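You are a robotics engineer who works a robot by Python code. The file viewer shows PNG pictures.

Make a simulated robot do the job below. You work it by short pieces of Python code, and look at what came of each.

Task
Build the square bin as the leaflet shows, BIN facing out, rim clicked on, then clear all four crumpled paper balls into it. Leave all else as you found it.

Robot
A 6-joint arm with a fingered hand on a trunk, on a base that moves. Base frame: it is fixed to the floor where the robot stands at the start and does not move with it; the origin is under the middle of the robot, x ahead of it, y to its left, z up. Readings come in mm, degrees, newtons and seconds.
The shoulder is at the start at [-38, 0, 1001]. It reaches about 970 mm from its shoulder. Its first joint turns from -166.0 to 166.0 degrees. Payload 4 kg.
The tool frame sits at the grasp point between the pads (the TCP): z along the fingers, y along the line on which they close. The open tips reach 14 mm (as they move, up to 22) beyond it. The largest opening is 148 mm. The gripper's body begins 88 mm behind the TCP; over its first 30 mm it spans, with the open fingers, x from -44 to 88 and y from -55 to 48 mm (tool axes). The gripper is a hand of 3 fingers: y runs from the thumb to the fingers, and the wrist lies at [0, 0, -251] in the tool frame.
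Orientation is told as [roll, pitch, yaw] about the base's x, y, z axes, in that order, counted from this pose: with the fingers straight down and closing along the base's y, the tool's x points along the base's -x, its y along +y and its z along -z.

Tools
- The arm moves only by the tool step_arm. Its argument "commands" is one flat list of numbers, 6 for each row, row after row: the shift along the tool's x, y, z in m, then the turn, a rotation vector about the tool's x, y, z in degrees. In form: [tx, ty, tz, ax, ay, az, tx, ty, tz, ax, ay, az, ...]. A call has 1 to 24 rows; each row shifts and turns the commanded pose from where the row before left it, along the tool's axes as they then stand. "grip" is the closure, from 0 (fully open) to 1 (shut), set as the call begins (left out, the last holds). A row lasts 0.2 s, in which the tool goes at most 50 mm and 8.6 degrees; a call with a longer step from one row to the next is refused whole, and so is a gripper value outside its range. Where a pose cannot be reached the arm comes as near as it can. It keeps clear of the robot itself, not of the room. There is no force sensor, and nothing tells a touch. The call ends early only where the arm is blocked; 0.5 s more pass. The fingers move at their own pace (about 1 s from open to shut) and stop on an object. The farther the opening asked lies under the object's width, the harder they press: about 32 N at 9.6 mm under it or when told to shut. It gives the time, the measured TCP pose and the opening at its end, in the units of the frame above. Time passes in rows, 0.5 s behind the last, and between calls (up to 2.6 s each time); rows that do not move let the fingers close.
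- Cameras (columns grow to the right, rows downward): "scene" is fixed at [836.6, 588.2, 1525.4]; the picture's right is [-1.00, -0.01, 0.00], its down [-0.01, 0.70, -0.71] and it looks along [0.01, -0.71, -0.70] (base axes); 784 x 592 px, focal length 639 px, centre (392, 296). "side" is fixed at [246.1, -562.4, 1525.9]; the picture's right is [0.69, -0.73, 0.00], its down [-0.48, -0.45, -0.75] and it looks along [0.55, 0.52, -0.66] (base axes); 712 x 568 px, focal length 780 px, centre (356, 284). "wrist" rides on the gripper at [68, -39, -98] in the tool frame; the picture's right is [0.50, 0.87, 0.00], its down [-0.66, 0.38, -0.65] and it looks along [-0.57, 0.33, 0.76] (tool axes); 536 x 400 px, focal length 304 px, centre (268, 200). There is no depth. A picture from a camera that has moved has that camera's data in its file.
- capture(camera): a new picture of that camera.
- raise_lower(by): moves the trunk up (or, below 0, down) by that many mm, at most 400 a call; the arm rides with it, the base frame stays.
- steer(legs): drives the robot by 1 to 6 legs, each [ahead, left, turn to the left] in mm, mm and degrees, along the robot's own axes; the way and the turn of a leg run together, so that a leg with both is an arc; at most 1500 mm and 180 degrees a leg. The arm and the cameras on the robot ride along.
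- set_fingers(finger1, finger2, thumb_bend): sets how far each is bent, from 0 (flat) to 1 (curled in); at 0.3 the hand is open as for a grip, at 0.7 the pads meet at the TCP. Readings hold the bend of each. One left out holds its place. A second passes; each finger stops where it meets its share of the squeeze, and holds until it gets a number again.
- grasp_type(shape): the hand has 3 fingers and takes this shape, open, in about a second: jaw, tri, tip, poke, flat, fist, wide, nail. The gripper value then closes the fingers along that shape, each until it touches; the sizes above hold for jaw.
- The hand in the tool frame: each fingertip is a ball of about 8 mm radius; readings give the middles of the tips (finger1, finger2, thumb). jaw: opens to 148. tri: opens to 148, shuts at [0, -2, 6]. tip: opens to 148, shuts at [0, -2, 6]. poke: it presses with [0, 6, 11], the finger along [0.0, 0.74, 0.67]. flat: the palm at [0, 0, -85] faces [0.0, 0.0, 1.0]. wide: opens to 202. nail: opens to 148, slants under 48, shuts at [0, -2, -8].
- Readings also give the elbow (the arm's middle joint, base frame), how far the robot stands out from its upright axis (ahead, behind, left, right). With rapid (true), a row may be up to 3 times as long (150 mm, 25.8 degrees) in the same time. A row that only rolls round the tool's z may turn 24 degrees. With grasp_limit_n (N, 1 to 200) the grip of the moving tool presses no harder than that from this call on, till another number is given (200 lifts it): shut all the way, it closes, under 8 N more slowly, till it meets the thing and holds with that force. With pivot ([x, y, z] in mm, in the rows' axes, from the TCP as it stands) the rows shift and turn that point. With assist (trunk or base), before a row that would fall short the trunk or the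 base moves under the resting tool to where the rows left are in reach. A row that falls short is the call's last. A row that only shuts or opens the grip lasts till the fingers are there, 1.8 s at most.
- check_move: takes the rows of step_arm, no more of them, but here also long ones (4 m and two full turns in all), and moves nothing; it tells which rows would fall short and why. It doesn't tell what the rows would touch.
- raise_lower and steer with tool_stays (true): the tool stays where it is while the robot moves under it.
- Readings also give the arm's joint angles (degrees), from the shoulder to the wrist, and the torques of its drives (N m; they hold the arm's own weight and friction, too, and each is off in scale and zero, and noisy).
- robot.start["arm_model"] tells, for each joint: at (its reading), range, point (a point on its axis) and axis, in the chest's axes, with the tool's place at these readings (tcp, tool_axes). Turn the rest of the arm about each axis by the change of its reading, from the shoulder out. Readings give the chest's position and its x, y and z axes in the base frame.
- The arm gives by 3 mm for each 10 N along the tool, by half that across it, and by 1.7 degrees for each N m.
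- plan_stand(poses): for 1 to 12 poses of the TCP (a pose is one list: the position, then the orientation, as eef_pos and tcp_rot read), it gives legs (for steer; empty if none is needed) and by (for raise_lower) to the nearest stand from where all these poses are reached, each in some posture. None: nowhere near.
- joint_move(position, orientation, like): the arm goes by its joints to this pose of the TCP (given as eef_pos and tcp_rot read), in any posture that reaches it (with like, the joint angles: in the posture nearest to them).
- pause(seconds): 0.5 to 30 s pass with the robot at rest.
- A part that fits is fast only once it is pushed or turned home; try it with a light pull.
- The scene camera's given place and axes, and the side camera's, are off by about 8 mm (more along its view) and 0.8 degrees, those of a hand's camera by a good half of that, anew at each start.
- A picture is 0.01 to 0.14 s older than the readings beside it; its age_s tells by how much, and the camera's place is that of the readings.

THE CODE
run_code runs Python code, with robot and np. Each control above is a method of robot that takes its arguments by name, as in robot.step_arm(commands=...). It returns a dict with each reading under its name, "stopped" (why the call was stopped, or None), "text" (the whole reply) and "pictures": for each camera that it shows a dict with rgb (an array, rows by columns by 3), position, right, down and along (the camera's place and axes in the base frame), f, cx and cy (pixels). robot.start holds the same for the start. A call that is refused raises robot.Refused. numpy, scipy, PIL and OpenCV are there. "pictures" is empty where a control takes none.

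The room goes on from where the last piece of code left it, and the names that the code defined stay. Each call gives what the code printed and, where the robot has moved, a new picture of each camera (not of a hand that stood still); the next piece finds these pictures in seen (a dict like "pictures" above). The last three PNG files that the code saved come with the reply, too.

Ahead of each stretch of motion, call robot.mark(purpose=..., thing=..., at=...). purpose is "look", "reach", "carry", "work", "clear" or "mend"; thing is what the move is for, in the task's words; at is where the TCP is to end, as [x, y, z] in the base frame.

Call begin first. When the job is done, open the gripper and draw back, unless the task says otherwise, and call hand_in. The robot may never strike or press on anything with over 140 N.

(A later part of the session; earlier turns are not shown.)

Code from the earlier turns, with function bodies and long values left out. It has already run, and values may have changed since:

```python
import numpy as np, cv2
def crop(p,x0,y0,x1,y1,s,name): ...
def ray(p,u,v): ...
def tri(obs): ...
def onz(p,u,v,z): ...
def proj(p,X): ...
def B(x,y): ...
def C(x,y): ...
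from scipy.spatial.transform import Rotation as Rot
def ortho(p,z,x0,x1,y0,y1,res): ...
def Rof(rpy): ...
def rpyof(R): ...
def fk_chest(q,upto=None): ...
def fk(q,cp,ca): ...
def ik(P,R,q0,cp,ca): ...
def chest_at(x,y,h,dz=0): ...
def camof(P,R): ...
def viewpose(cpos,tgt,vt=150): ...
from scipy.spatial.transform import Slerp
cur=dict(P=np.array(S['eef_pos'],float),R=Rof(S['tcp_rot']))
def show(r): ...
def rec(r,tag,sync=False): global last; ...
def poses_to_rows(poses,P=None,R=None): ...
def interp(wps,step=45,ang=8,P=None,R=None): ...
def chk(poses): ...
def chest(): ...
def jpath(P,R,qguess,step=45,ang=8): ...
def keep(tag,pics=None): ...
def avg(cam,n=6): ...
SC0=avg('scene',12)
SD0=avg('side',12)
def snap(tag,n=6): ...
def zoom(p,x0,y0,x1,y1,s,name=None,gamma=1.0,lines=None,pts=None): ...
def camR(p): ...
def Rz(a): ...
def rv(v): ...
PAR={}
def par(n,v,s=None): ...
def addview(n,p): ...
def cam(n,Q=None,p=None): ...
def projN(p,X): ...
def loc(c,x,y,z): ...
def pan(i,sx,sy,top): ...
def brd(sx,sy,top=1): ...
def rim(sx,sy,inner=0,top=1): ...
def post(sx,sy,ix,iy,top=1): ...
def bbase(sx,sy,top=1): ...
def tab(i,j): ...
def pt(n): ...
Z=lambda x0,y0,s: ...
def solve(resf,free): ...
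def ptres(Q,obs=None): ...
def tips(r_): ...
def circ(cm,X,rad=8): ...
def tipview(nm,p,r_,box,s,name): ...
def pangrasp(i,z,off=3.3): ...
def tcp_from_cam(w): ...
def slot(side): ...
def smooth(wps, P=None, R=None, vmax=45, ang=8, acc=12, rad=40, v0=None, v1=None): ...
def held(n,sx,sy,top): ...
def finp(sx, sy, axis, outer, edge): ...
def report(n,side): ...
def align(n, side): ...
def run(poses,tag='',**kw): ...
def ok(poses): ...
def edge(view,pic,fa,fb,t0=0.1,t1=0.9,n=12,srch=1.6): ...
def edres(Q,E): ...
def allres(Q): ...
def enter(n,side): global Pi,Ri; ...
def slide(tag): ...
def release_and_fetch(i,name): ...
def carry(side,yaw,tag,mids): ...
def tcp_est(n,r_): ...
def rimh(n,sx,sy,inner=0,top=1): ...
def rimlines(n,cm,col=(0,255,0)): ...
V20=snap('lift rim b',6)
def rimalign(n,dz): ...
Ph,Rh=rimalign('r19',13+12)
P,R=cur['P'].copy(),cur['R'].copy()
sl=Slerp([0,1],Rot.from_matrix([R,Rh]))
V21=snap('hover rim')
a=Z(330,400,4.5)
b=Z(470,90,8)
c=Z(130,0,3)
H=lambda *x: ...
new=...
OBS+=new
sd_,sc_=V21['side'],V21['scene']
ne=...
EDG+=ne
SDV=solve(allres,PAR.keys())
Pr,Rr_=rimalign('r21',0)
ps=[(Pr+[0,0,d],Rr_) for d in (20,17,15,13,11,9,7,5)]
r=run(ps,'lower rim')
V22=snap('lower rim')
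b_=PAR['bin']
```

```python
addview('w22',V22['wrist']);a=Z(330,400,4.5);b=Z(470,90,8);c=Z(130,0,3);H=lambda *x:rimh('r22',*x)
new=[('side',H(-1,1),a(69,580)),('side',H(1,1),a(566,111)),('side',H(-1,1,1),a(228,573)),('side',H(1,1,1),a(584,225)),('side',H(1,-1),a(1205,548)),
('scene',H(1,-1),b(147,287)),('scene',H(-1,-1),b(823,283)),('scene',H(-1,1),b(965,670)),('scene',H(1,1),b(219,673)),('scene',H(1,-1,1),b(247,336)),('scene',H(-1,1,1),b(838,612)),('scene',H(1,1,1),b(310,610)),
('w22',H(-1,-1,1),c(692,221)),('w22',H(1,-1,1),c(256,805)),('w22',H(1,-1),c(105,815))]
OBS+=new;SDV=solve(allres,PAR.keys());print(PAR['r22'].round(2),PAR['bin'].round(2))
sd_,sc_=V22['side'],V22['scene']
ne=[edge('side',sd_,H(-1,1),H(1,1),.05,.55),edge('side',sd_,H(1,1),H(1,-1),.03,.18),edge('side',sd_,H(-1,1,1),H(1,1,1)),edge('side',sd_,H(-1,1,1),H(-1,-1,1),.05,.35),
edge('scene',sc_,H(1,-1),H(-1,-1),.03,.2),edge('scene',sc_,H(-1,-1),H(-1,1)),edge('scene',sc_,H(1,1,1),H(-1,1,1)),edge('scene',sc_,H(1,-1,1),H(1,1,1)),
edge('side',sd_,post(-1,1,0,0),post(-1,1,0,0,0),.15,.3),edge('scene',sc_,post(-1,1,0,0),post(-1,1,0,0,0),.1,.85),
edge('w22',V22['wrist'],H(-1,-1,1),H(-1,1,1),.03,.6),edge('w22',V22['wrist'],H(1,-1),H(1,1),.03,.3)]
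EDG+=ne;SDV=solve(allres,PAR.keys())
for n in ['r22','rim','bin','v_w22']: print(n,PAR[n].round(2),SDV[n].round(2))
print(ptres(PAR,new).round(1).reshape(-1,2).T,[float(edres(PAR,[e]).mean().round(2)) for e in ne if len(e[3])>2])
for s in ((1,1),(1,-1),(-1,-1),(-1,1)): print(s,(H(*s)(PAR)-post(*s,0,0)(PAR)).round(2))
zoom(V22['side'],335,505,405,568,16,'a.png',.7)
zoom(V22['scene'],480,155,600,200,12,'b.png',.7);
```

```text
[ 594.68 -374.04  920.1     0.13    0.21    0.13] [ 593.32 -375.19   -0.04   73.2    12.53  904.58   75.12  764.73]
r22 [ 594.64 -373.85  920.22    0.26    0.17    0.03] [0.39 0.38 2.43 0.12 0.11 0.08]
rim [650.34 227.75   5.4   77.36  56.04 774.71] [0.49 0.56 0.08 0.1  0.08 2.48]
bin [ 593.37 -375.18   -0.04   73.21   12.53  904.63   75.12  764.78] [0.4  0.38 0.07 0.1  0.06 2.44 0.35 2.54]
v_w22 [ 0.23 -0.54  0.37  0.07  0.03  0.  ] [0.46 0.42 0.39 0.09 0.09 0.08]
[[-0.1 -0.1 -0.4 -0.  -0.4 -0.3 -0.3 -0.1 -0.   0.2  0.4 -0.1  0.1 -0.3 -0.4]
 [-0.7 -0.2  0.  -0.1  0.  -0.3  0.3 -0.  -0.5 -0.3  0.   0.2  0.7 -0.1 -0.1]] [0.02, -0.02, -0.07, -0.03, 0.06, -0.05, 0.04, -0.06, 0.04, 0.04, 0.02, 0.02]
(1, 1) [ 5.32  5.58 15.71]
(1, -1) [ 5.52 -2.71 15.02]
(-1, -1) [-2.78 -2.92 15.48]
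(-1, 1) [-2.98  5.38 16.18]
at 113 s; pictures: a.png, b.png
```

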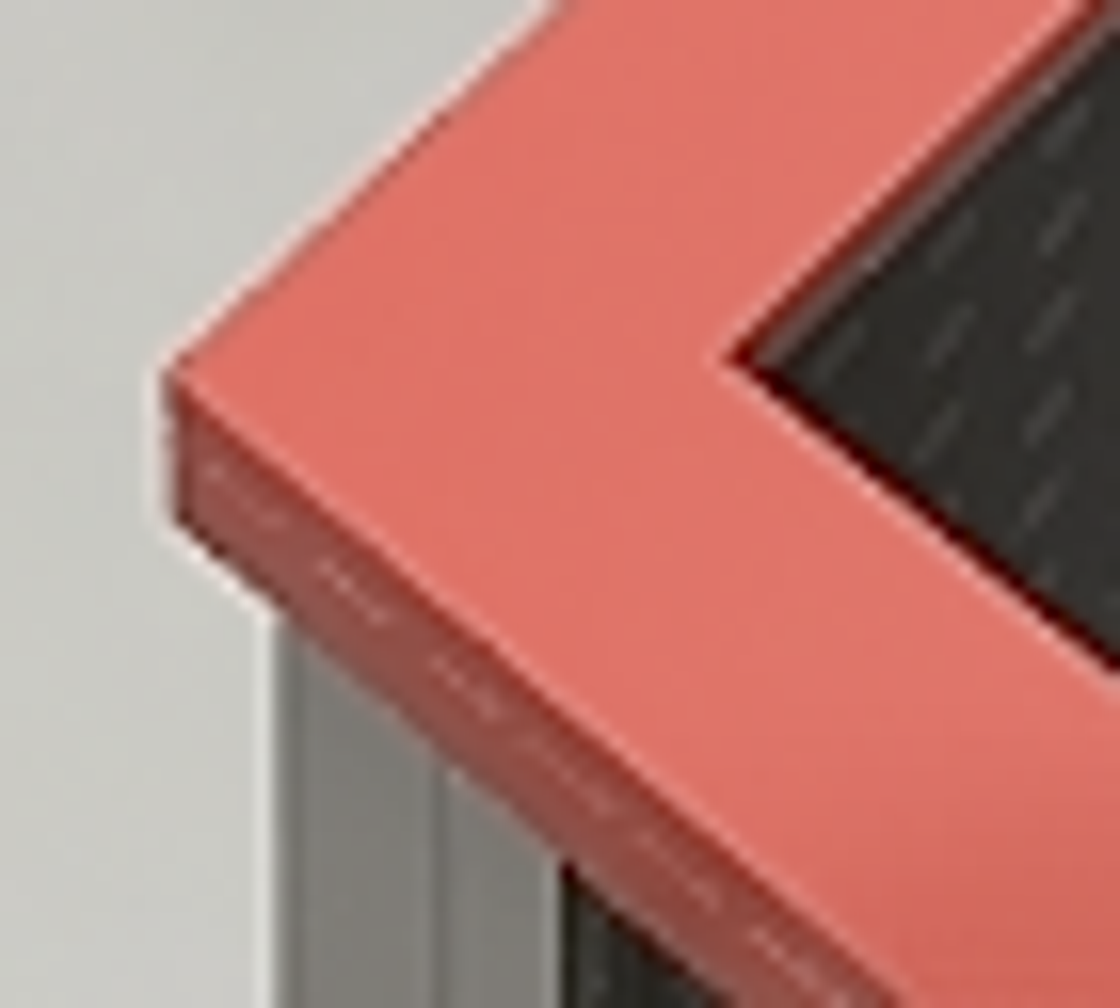

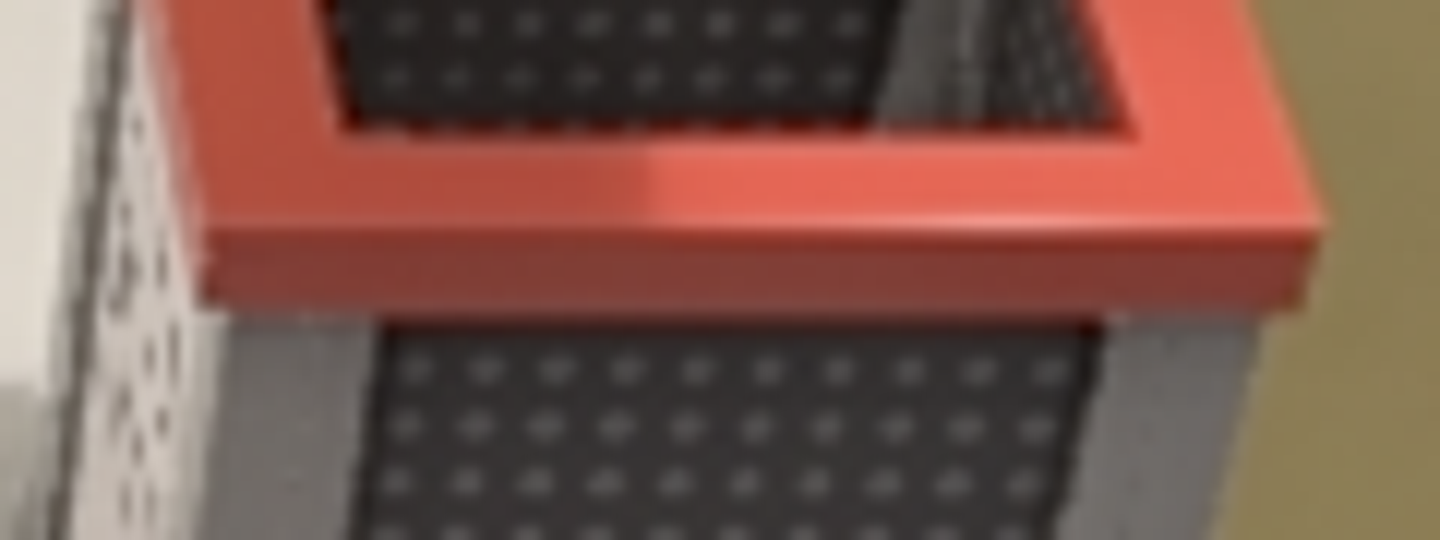

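```python
def fitrim(n,V,init,srch=(3,1.6),wname=None):
    par(n,init,50);H=lambda *x:rimh(n,*x);sd_,sc_=V['side'],V['scene']
    if wname: addview(wname,V['wrist'])
    for s in srch:
        ne=[edge('side',sd_,H(-1,1),H(1,1),.05,.55,srch=s),edge('side',sd_,H(1,1),H(1,-1),.03,.16,srch=s),edge('side',sd_,H(-1,1,1),H(1,1,1),srch=min(s,1.6)),edge('side',sd_,H(-1,1,1),H(-1,-1,1),.05,.33,srch=s),
        edge('scene',sc_,H(1,-1),H(-1,-1),.03,.2,srch=s),edge('scene',sc_,H(1,-1),H(-1,-1),.9,.98,srch=s),edge('scene',sc_,H(-1,-1),H(-1,1),srch=s),edge('scene',sc_,H(1,1,1),H(-1,1,1),srch=s),edge('scene',sc_,H(1,-1,1),H(1,1,1),srch=s),edge('scene',sc_,H(1,1),H(-1,1),srch=min(s,1.6))]
        sv=solve(lambda Q:edres(Q,ne)/0.25,[n])
    pe=[edge('side',sd_,post(-1,1,0,0),post(-1,1,0,0,0),.15,.3),edge('scene',sc_,post(-1,1,0,0),post(-1,1,0,0,0),.15,.85),edge('scene',sc_,post(1,1,0,0,0),post(-1,1,0,0,0),.1,.9)]
    b=PAR['bin'];print(n,'rel',(PAR[n]-[b[0],b[1],b[5],0,0,b[2]]).round(2),'sd',sv[n].round(2),[len(e[3]) for e in ne],[round(float(edres(PAR,[e]).mean()),2) for e in ne+pe if len(e[3])>2])
b_=PAR['bin']
fitrim('t',V22,PAR['r22']);fitrim('t',V21,PAR['r21'])
Pr=Pr+[-1.0,-1.0,0]
robot.mark(purpose='mend',thing='rim',at=[float(Pr[0]),float(Pr[1]),float(Pr[2]+17.5)])
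r=run([(Pr+[1,1,12],Rr_),(Pr+[.5,.5,16.5],Rr_),(Pr+[0,0,17.5],Rr_)],'ease rim');print(r['fingertips'])
V23=snap('ease rim')
fitrim('r23',V23,[b_[0],b_[1],b_[5]+17.5,0,0,0])
zoom(V23['side'],330,400,630,568,4.5,'a.png',.7,lines=rimlines('r23',cam('side')))
zoom(V23['scene'],470,90,620,220,8,'b.png',.7,lines=rimlines('r23',cam('scene')));
```

```text
t rel [ 1.34  1.49 15.65 -0.    0.27  0.07] sd [0.12 0.1  0.12 0.11 0.11 0.13] [12, 12, 12, 12, 12, 12, 12, 12, 12, 12] [0.06, -0.08, -0.02, 0.0, 0.11, -0.08, -0.05, -0.04, -0.08, 0.11, 0.05, 0.04, 0.29]
t rel [-2.   -1.33 25.69 -0.25  0.59  0.55] sd [0.12 0.1  0.12 0.11 0.11 0.13] [12, 12, 12, 12, 12, 12, 12, 12, 12, 12] [0.03, -0.05, -0.01, 0.01, 0.07, -0.05, -0.06, -0.06, -0.01, 0.11, 0.05, 0.04, 0.29]
{'stopped': None, 'eef_pos': [594.9, -435.7, 918.3], 'tcp_rot': [-8.3, -1.4, -0.7], 'width': 27.8, 'bend': [0.72, 0.72, 0.62], 'joint angles': [52.3, 5.6, 0.0, 116.7, 6.7, 43.6, -143.7], 'joint torques': [0.47, -9.98, 0.27, -5.05, 0.0, -0.06, -0.1], 'robot x, y, heading': [348.4, -99.9, 1.2], 'stands out': [295.0, 316.0, 363.0, 402.0], 'trunk travel left (down, up)': [-150.0, 167.0]}
err [ 0.7 -0.9 -2.3] [ 0.08  0.09 -0.03]
[[5.9, 8.0, -0.8], [-5.2, 9.0, -1.8], [0.2, -21.9, 4.9]]
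r23 rel [ 0.13  0.56 17.5  -0.    0.18 -0.05] sd [0.12 0.11 0.12 0.11 0.11 0.13] [12, 12, 12, 12, 12, 12, 12, 12, 12, 12] [0.04, -0.02, -0.02, -0.02, 0.02, 0.04, -0.07, -0.18, 0.03, 0.2, 0.05, 0.04, 0.29]
at 114 s; pictures: scene, wrist, side, a.png, b.png
```

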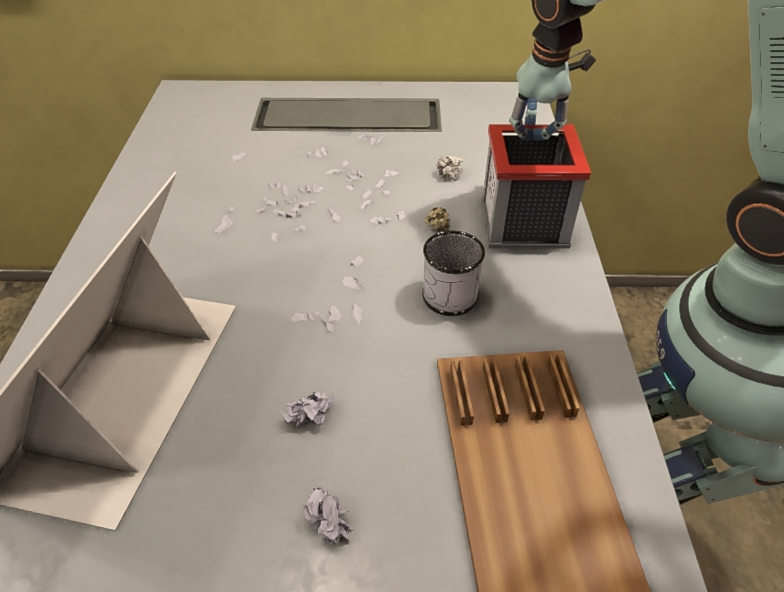

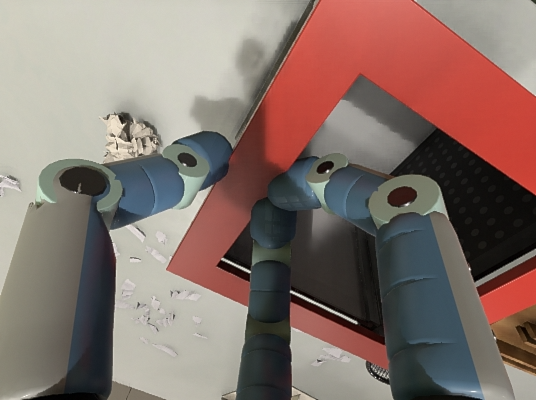

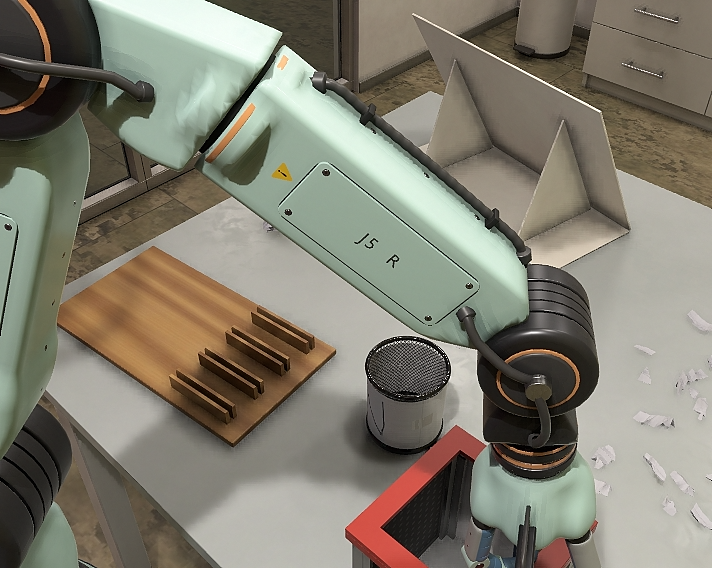

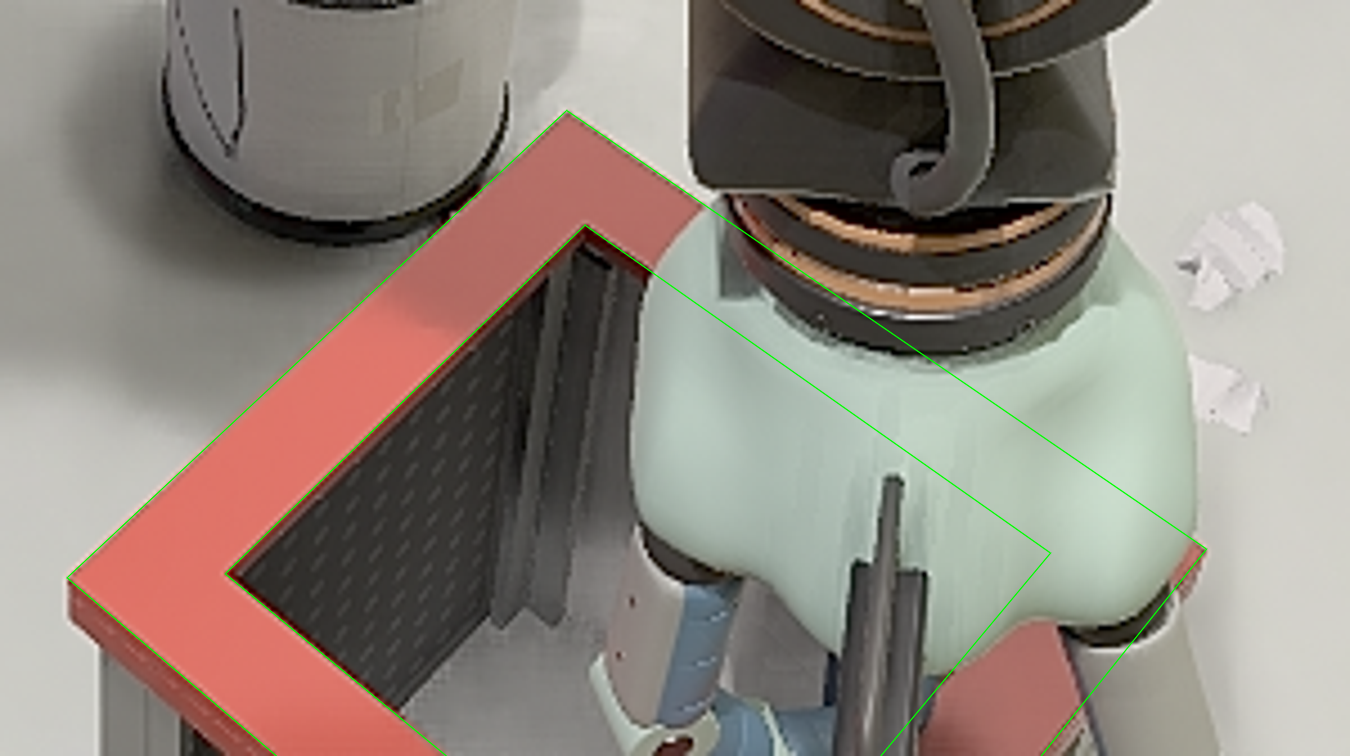

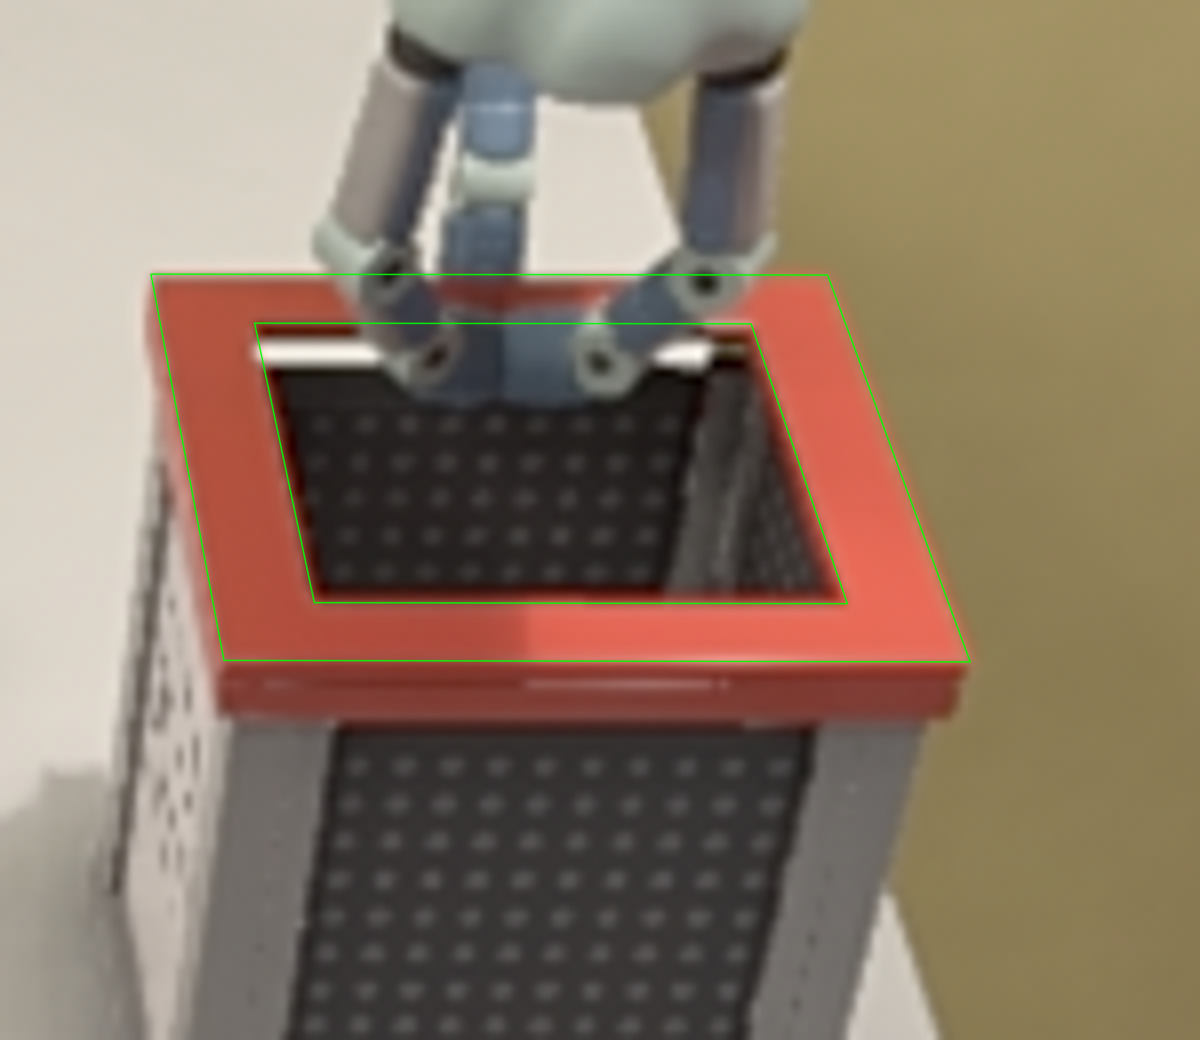

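```python
Pr=Pr+[-0.2,-0.6,0]
robot.mark(purpose='work',thing='rim',at=[float(Pr[0]),float(Pr[1]),float(Pr[2]+4)])
r=run([(Pr+[0,0,d],Rr_) for d in (17,16,15,13.5,12,10.5)],'lower rim 2');print(r['fingertips'])
V24=snap('lower rim 2')
fitrim('r24',V24,[b_[0],b_[1],b_[5]+13,0,0,0])
zoom(V24['side'],330,400,630,568,4.5,'a.png',.7,lines=rimlines('r24',cam('side')))
zoom(V24['scene'],470,90,620,220,8,'b.png',.7,lines=rimlines('r24',cam('scene')));
```

```text
{'stopped': None, 'eef_pos': [593.4, -436.6, 912.0], 'tcp_rot': [-8.3, -1.4, -0.7], 'width': 27.8, 'bend': [0.72, 0.72, 0.62], 'joint angles': [52.3, 6.2, 0.0, 117.3, 6.8, 42.4, -143.8], 'joint torques': [0.48, -10.19, -0.24, -4.09, -0.08, -0.26, -0.1], 'robot x, y, heading': [348.4, -99.9, 1.2], 'stands out': [294.0, 316.0, 363.0, 403.0], 'trunk travel left (down, up)': [-150.0, 167.0]}
err [-0.6 -1.2 -1.6] [ 0.08  0.09 -0.03]
[[5.9, 8.0, -0.8], [-5.2, 9.0, -1.8], [0.2, -21.9, 4.9]]
r24 rel [-0.54 -0.15 11.07 -0.02  0.27 -0.06] sd [0.12 0.11 0.12 0.11 0.11 0.13] [12, 12, 12, 12, 12, 12, 12, 12, 12, 12] [0.03, -0.01, -0.02, -0.01, 0.04, 0.01, -0.01, -0.21, -0.02, 0.19, 0.05, 0.04, 0.29]
at 116 s; pictures: scene, wrist, side, a.png, b.png
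```

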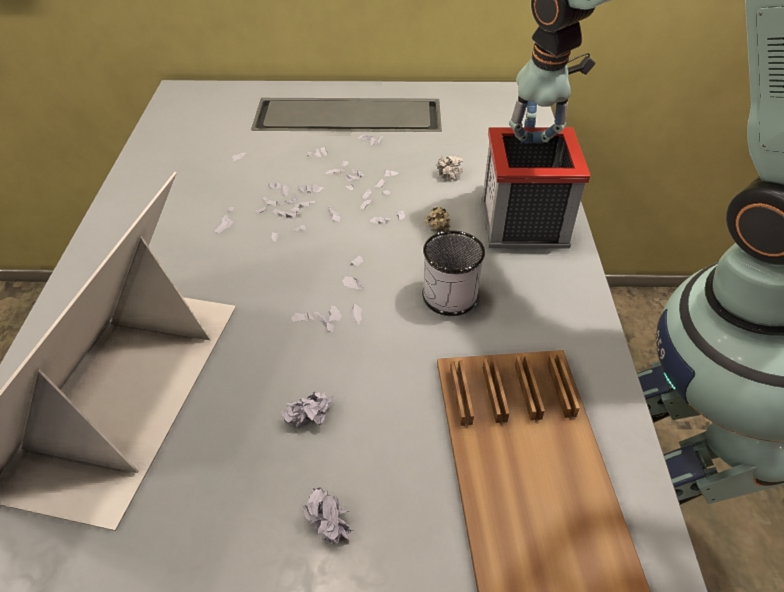

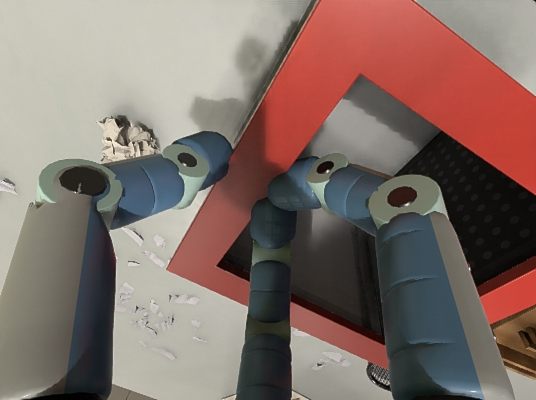

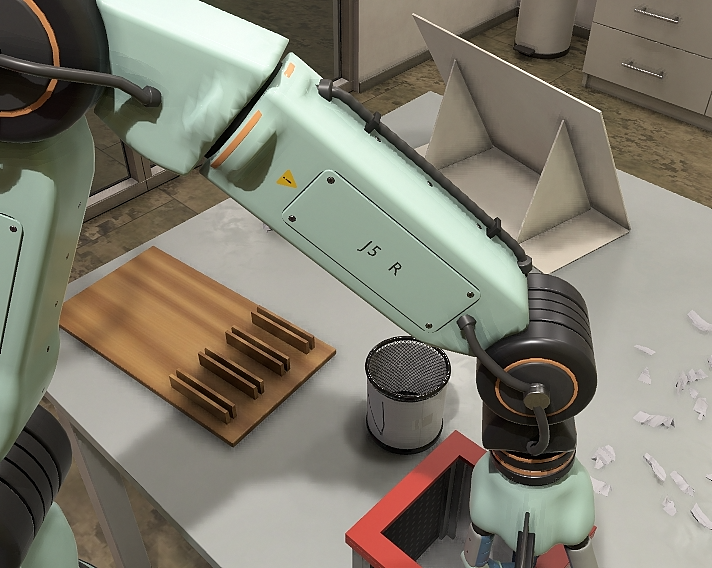

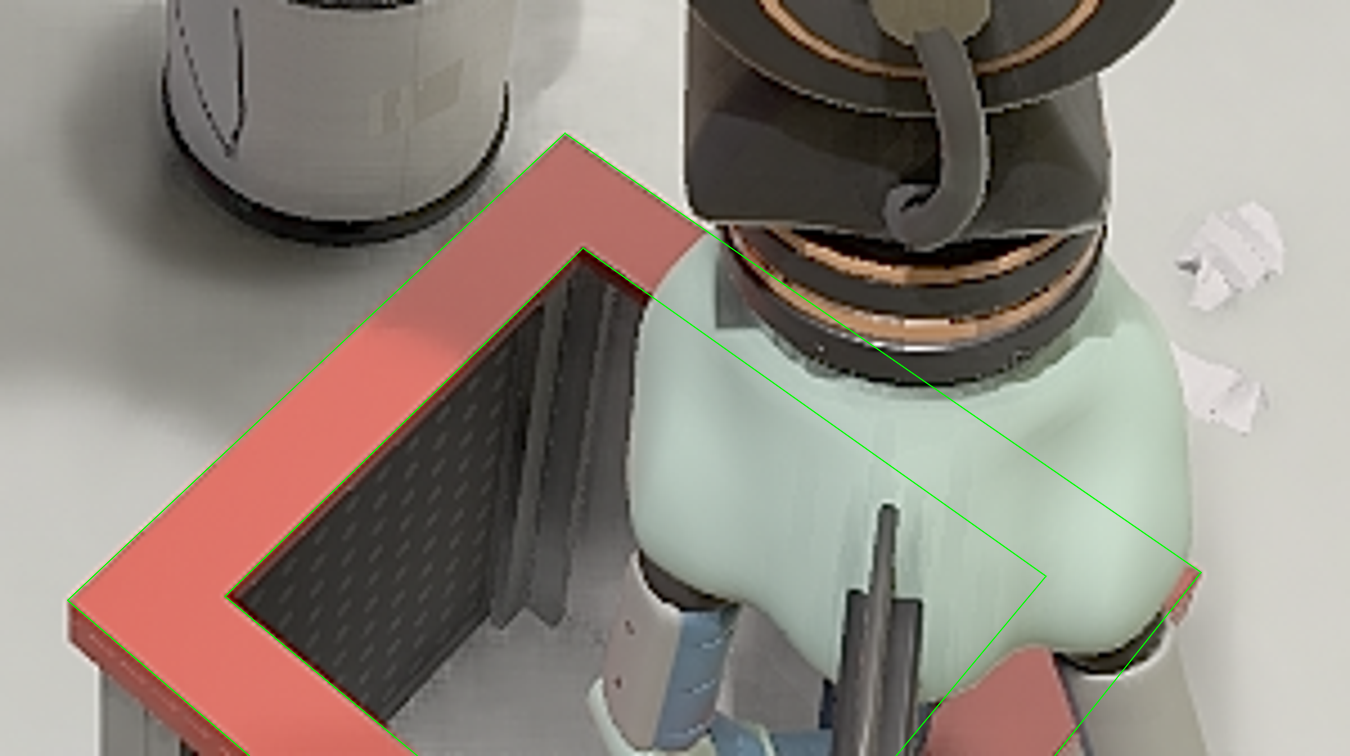

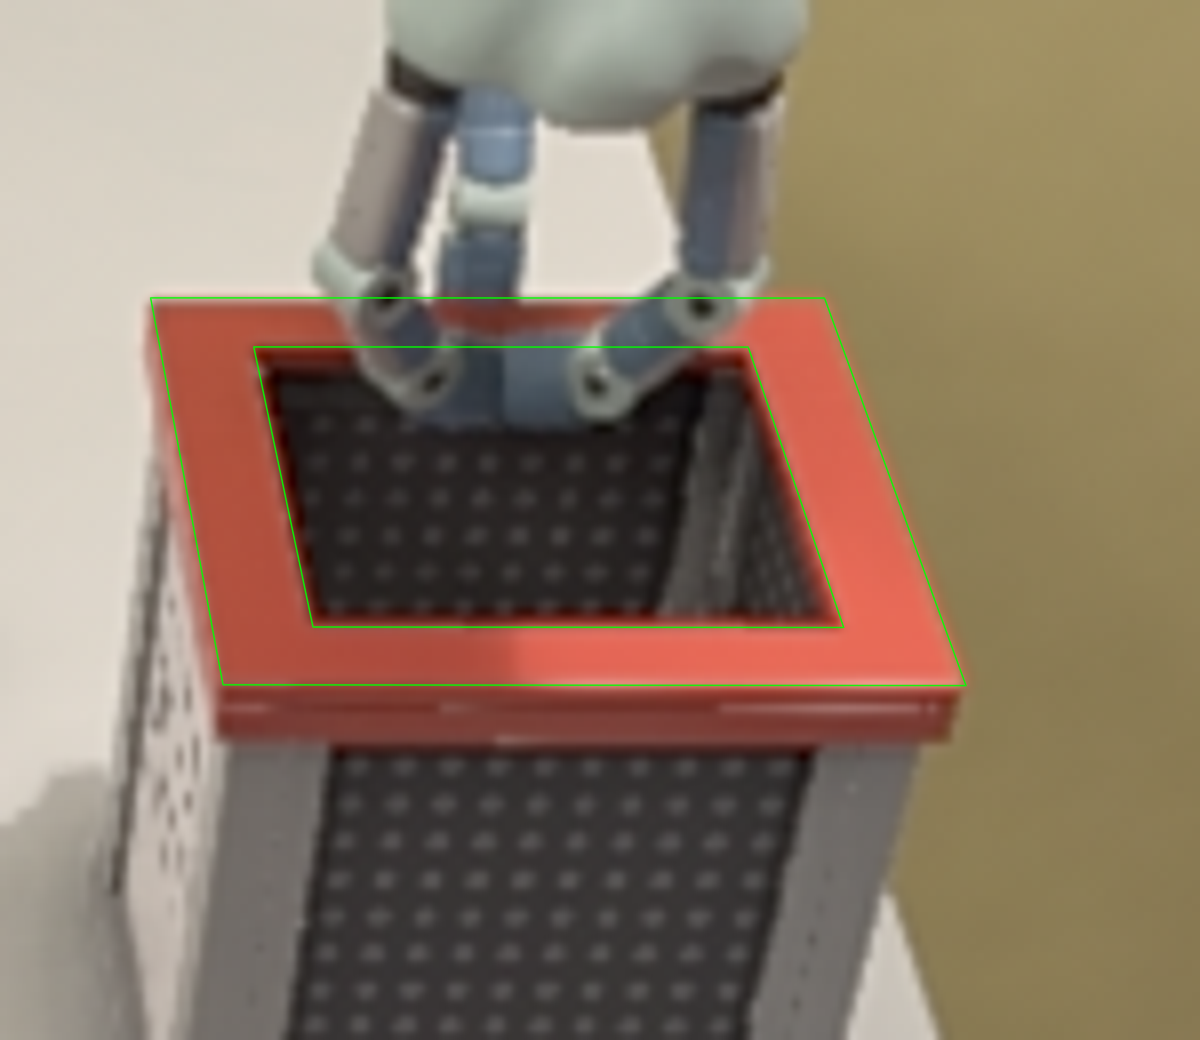

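```python
Pr=Pr+[0.3,0,0]
r=run([(Pr+[0,0,d],Rr_) for d in (8.5,6.5,4.5,2.5,0.5,-1.5,-3)],'press rim');print(r['fingertips'])
V25=snap('press rim')
fitrim('r25',V25,[b_[0],b_[1],b_[5]+6.5,0,0,0])
zoom(V25['side'],330,400,630,568,4.5,'a.png',.7,lines=rimlines('r25',cam('side')))
zoom(V25['scene'],470,90,620,260,7,'b.png',.7,lines=rimlines('r25',cam('scene')));
```

```text
{'stopped': None, 'eef_pos': [593.8, -436.7, 904.6], 'tcp_rot': [-8.8, -1.7, -0.9], 'width': 28.4, 'bend': [0.72, 0.72, 0.62], 'joint angles': [52.0, 6.7, 0.0, 117.9, 6.8, 40.9, -143.6], 'joint torques': [-0.64, -3.18, -0.04, -0.54, 0.18, 0.36, -0.06], 'robot x, y, heading': [348.4, -99.9, 1.2], 'stands out': [294.0, 316.0, 364.0, 403.0], 'trunk travel left (down, up)': [-150.0, 167.0]}
err [-0.5 -1.3  4.5] [-0.43 -0.2  -0.25]
[[5.9, 8.0, -0.8], [-4.7, 8.0, -1.1], [0.2, -21.9, 4.9]]
r25 rel [-0.24 -0.1   7.13  0.27  0.15 -0.15] sd [0.12 0.11 0.13 0.12 0.11 0.13] [12, 12, 12, 12, 12, 12, 12, 12, 12, 12] [0.06, -0.03, -0.03, -0.04, 0.04, 0.07, -0.07, -0.2, -0.05, 0.24, 0.05, 0.05, 0.29]
at 117 s; pictures: scene, wrist, side, a.png, b.png
```

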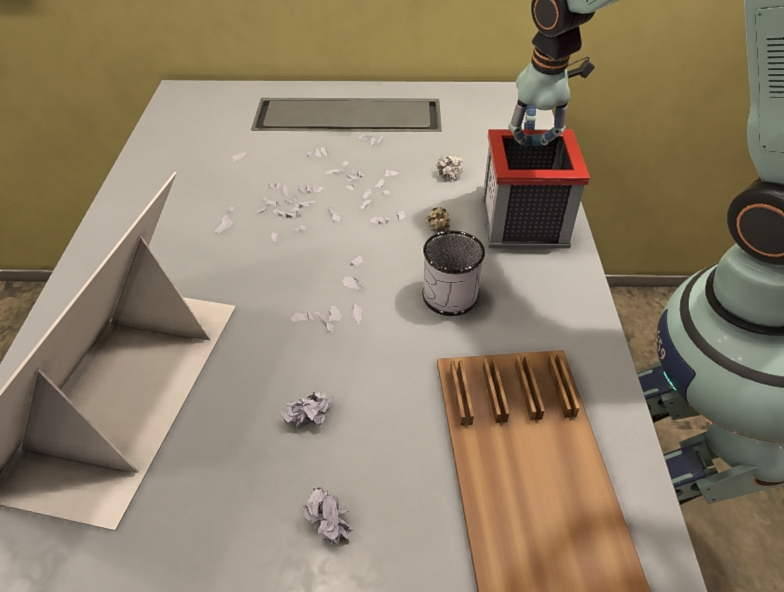

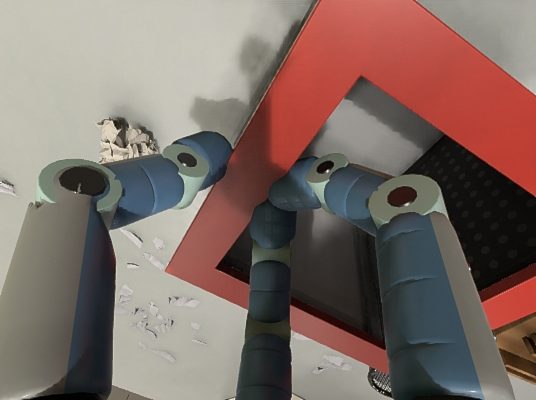

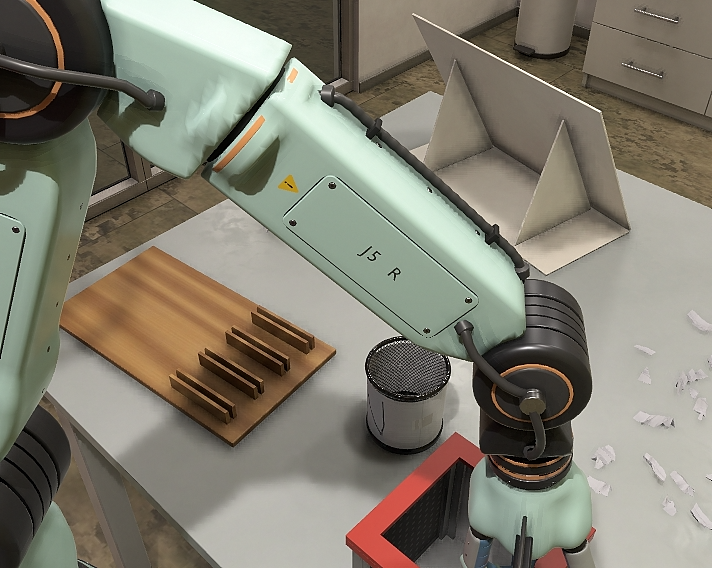

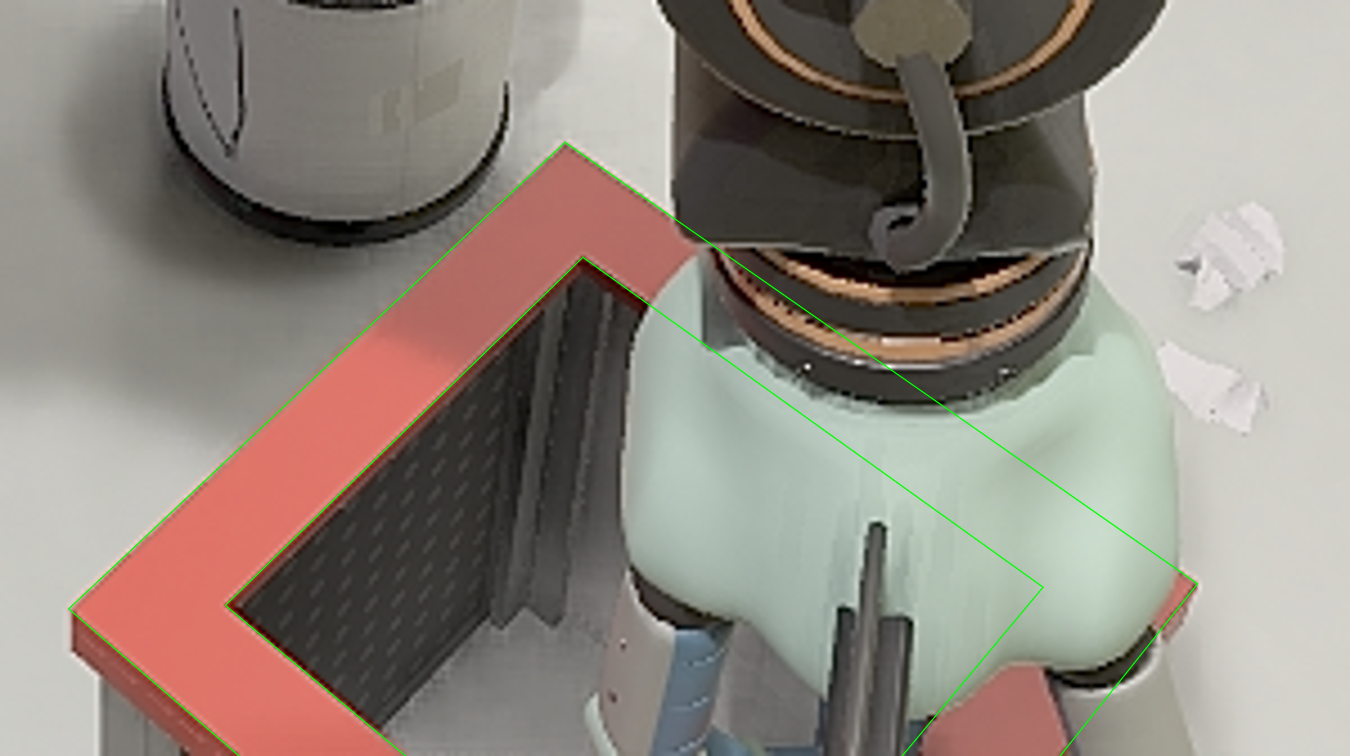

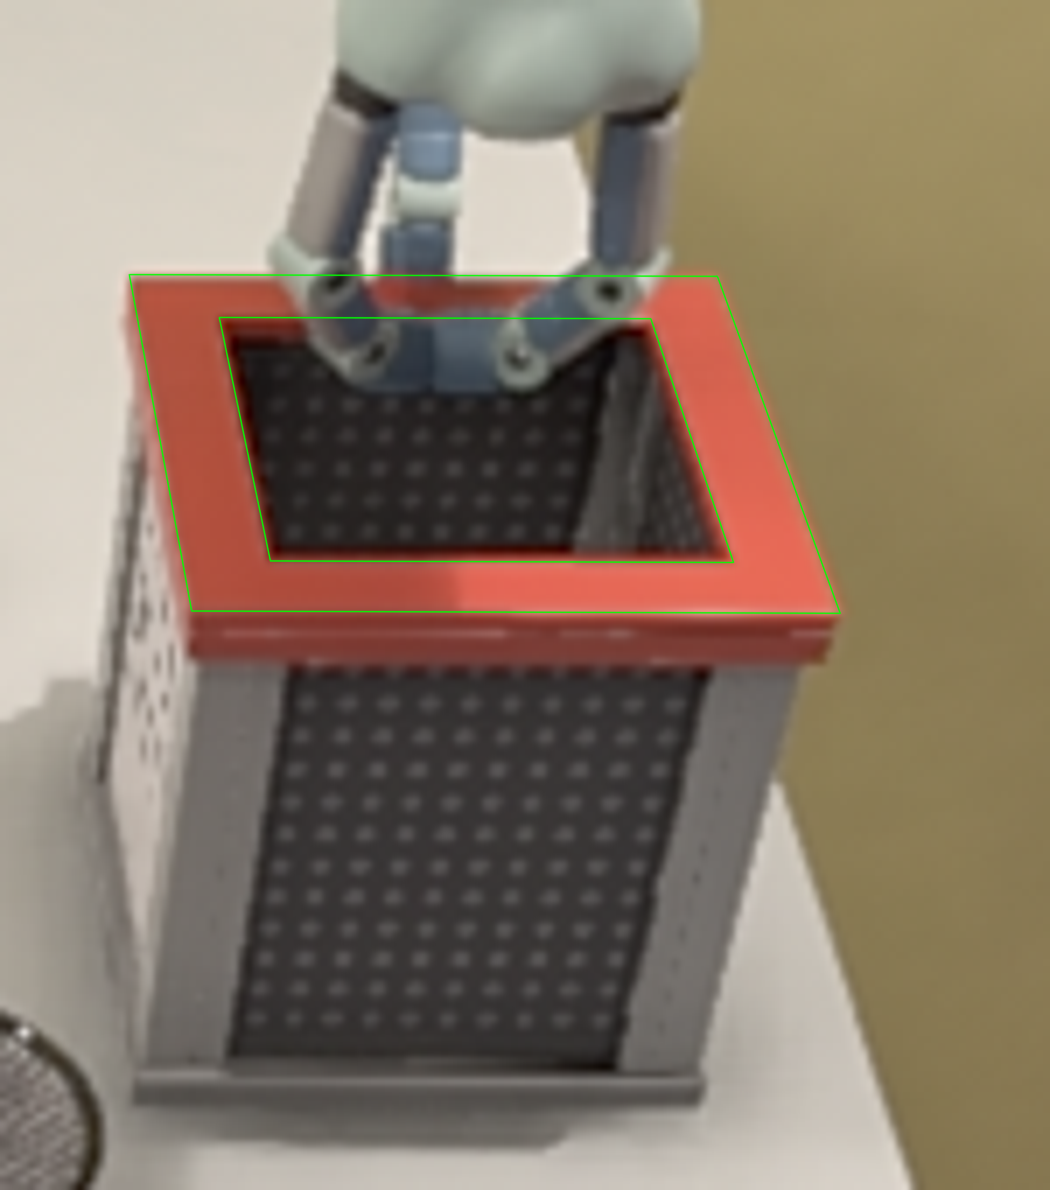

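```python
def rimp(n,sx,sy,inner,d):
    def f(Q):
        c=Q[n];h=Q['rim'][3+inner]
        return c[:3]+rv([c[3],c[4],0])@Rz(c[5])@np.array([sx*h,sy*h,-Q[d][0]])
    return f
par('th',[5.5],10);par('ht',[15],10)
for it in range(2):
    e1=[edge('w20',V20['wrist'],rimp('r19',1,-1,1,'th'),rimp('r19',1,1,1,'th'),.45,.85,srch=3),edge('w20',V20['wrist'],rimp('r19',1,1,1,'th'),rimp('r19',-1,1,1,'th'),.55,.68,srch=3)]
    e0=[edge('w20',V20['wrist'],rimh('r19',1,-1,1),rimh('r19',1,1,1),.45,.85,srch=2)]
    solve(lambda Q:edres(Q,e1)/.25,['th'])
    e2=[edge('side',V22['side'],rimp('r22',-1,1,0,'ht'),rimp('r22',-1,-1,0,'ht'),.02,.25,srch=2),edge('side',V20['side'],rimp('r19',-1,-1,0,'ht'),rimp('r19',1,-1,0,'ht'),.05,.35,srch=2),edge('scene',V20['scene'],rimp('r19',-1,1,0,'ht'),rimp('r19',1,1,0,'ht'),.05,.95,srch=2)]
    solve(lambda Q:edres(Q,e2)/.25,['ht'])
print(PAR['th'],PAR['ht'],[len(e[3]) for e in e1+e2],[round(float(edres(PAR,[e]).mean()),2) for e in e0+e1+e2 if len(e[3])>2])
zoom(V25['wrist'],200,220,536,400,4,'a.png',.45)
zoom(V24['wrist'],200,220,536,400,4,'b.png',.45);
```

```text
[5.33271327] [14.25714017] [12, 10, 11, 12, 12] [0.23, 0.15, -0.12, 0.08, -0.1, -0.04]
at 117 s; pictures: a.png, b.png
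```

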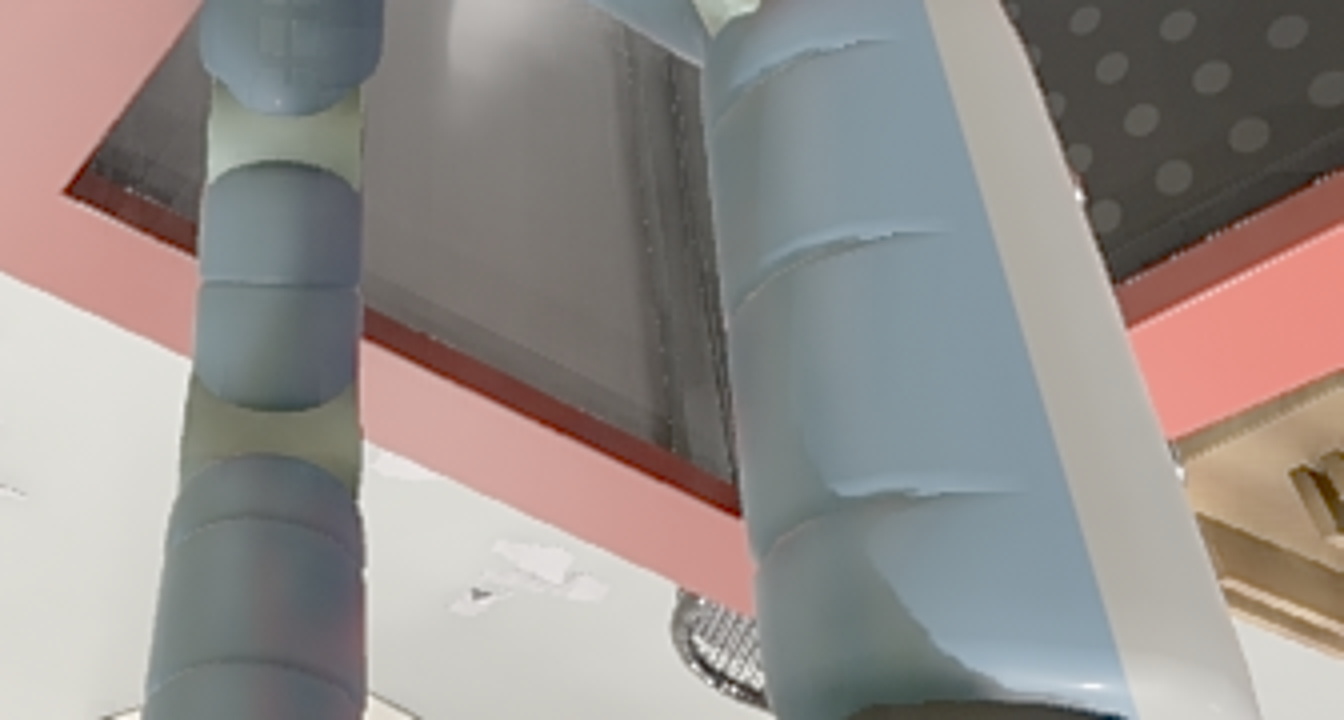

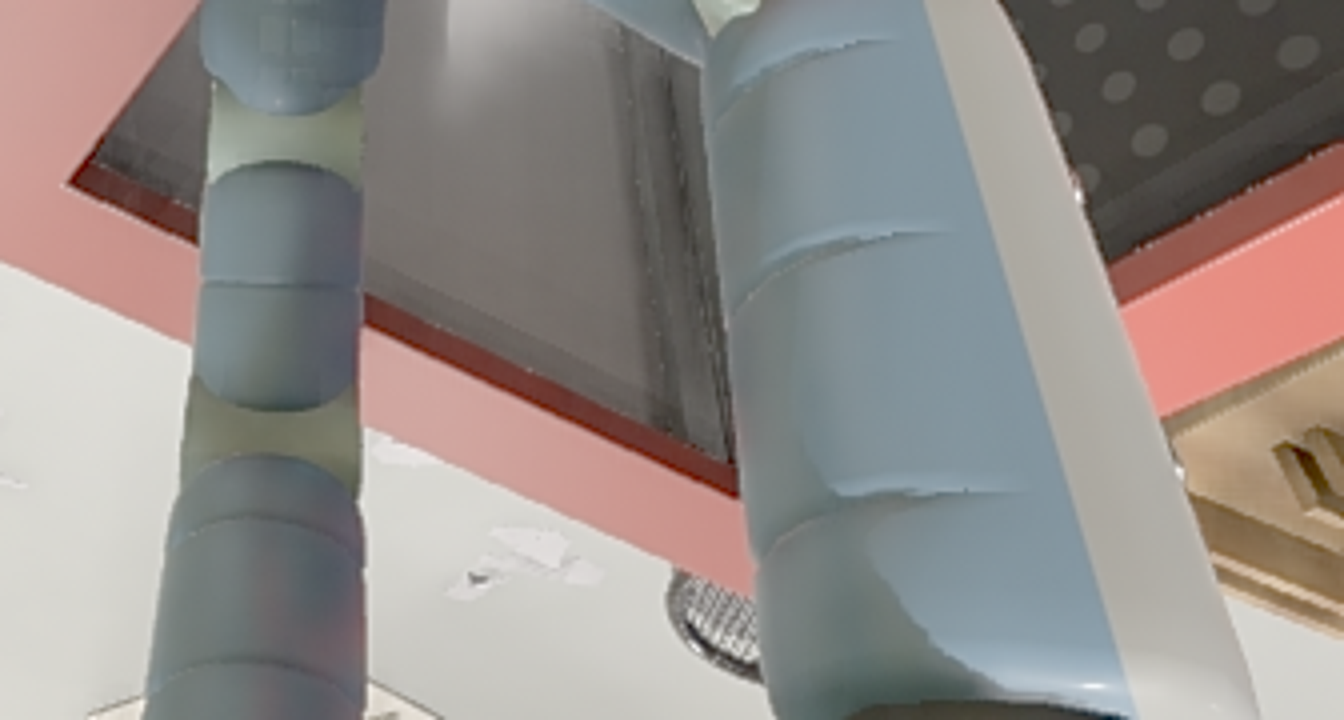

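```python
r=run([(Pr+[0,0,d],Rr_) for d in (-5,-7,-9,-10)],'press rim 2');print(r['fingertips'])
V26=snap('press rim 2')
fitrim('r26',V26,[b_[0],b_[1],b_[5]+6.5,0,0,0])
zoom(V26['scene'],470,90,620,260,7,'b.png',.7,lines=rimlines('r26',cam('scene')));
```

```text
{'stopped': None, 'eef_pos': [594.1, -438.9, 892.2], 'tcp_rot': [-8.3, -1.4, -0.7], 'width': 26.0, 'bend': [0.73, 0.73, 0.63], 'joint angles': [52.1, 8.1, 0.0, 118.2, 7.3, 39.5, -144.3], 'joint torques': [-0.16, -8.28, -0.12, -1.79, 0.5, 2.26, -0.12], 'robot x, y, heading': [348.4, -100.0, 1.2], 'stands out': [294.0, 316.0, 362.0, 404.0], 'trunk travel left (down, up)': [-150.0, 167.0]}
err [-0.2 -3.5 -0.9] [ 0.08  0.09 -0.03]
[[4.5, 3.9, -1.4], [-5.6, 5.0, -0.6], [0.5, -17.9, 3.0]]
r26 rel [-0.19  0.18  7.34 -0.2   0.2  -0.05] sd [0.12 0.11 0.12 0.11 0.11 0.13] [12, 12, 12, 12, 12, 12, 12, 12, 12, 12] [0.04, -0.05, -0.02, -0.0, 0.08, -0.04, -0.04, -0.13, -0.04, 0.16, 0.07, 0.02, 0.35]
at 118 s; pictures: scene, wrist, side, b.png
```

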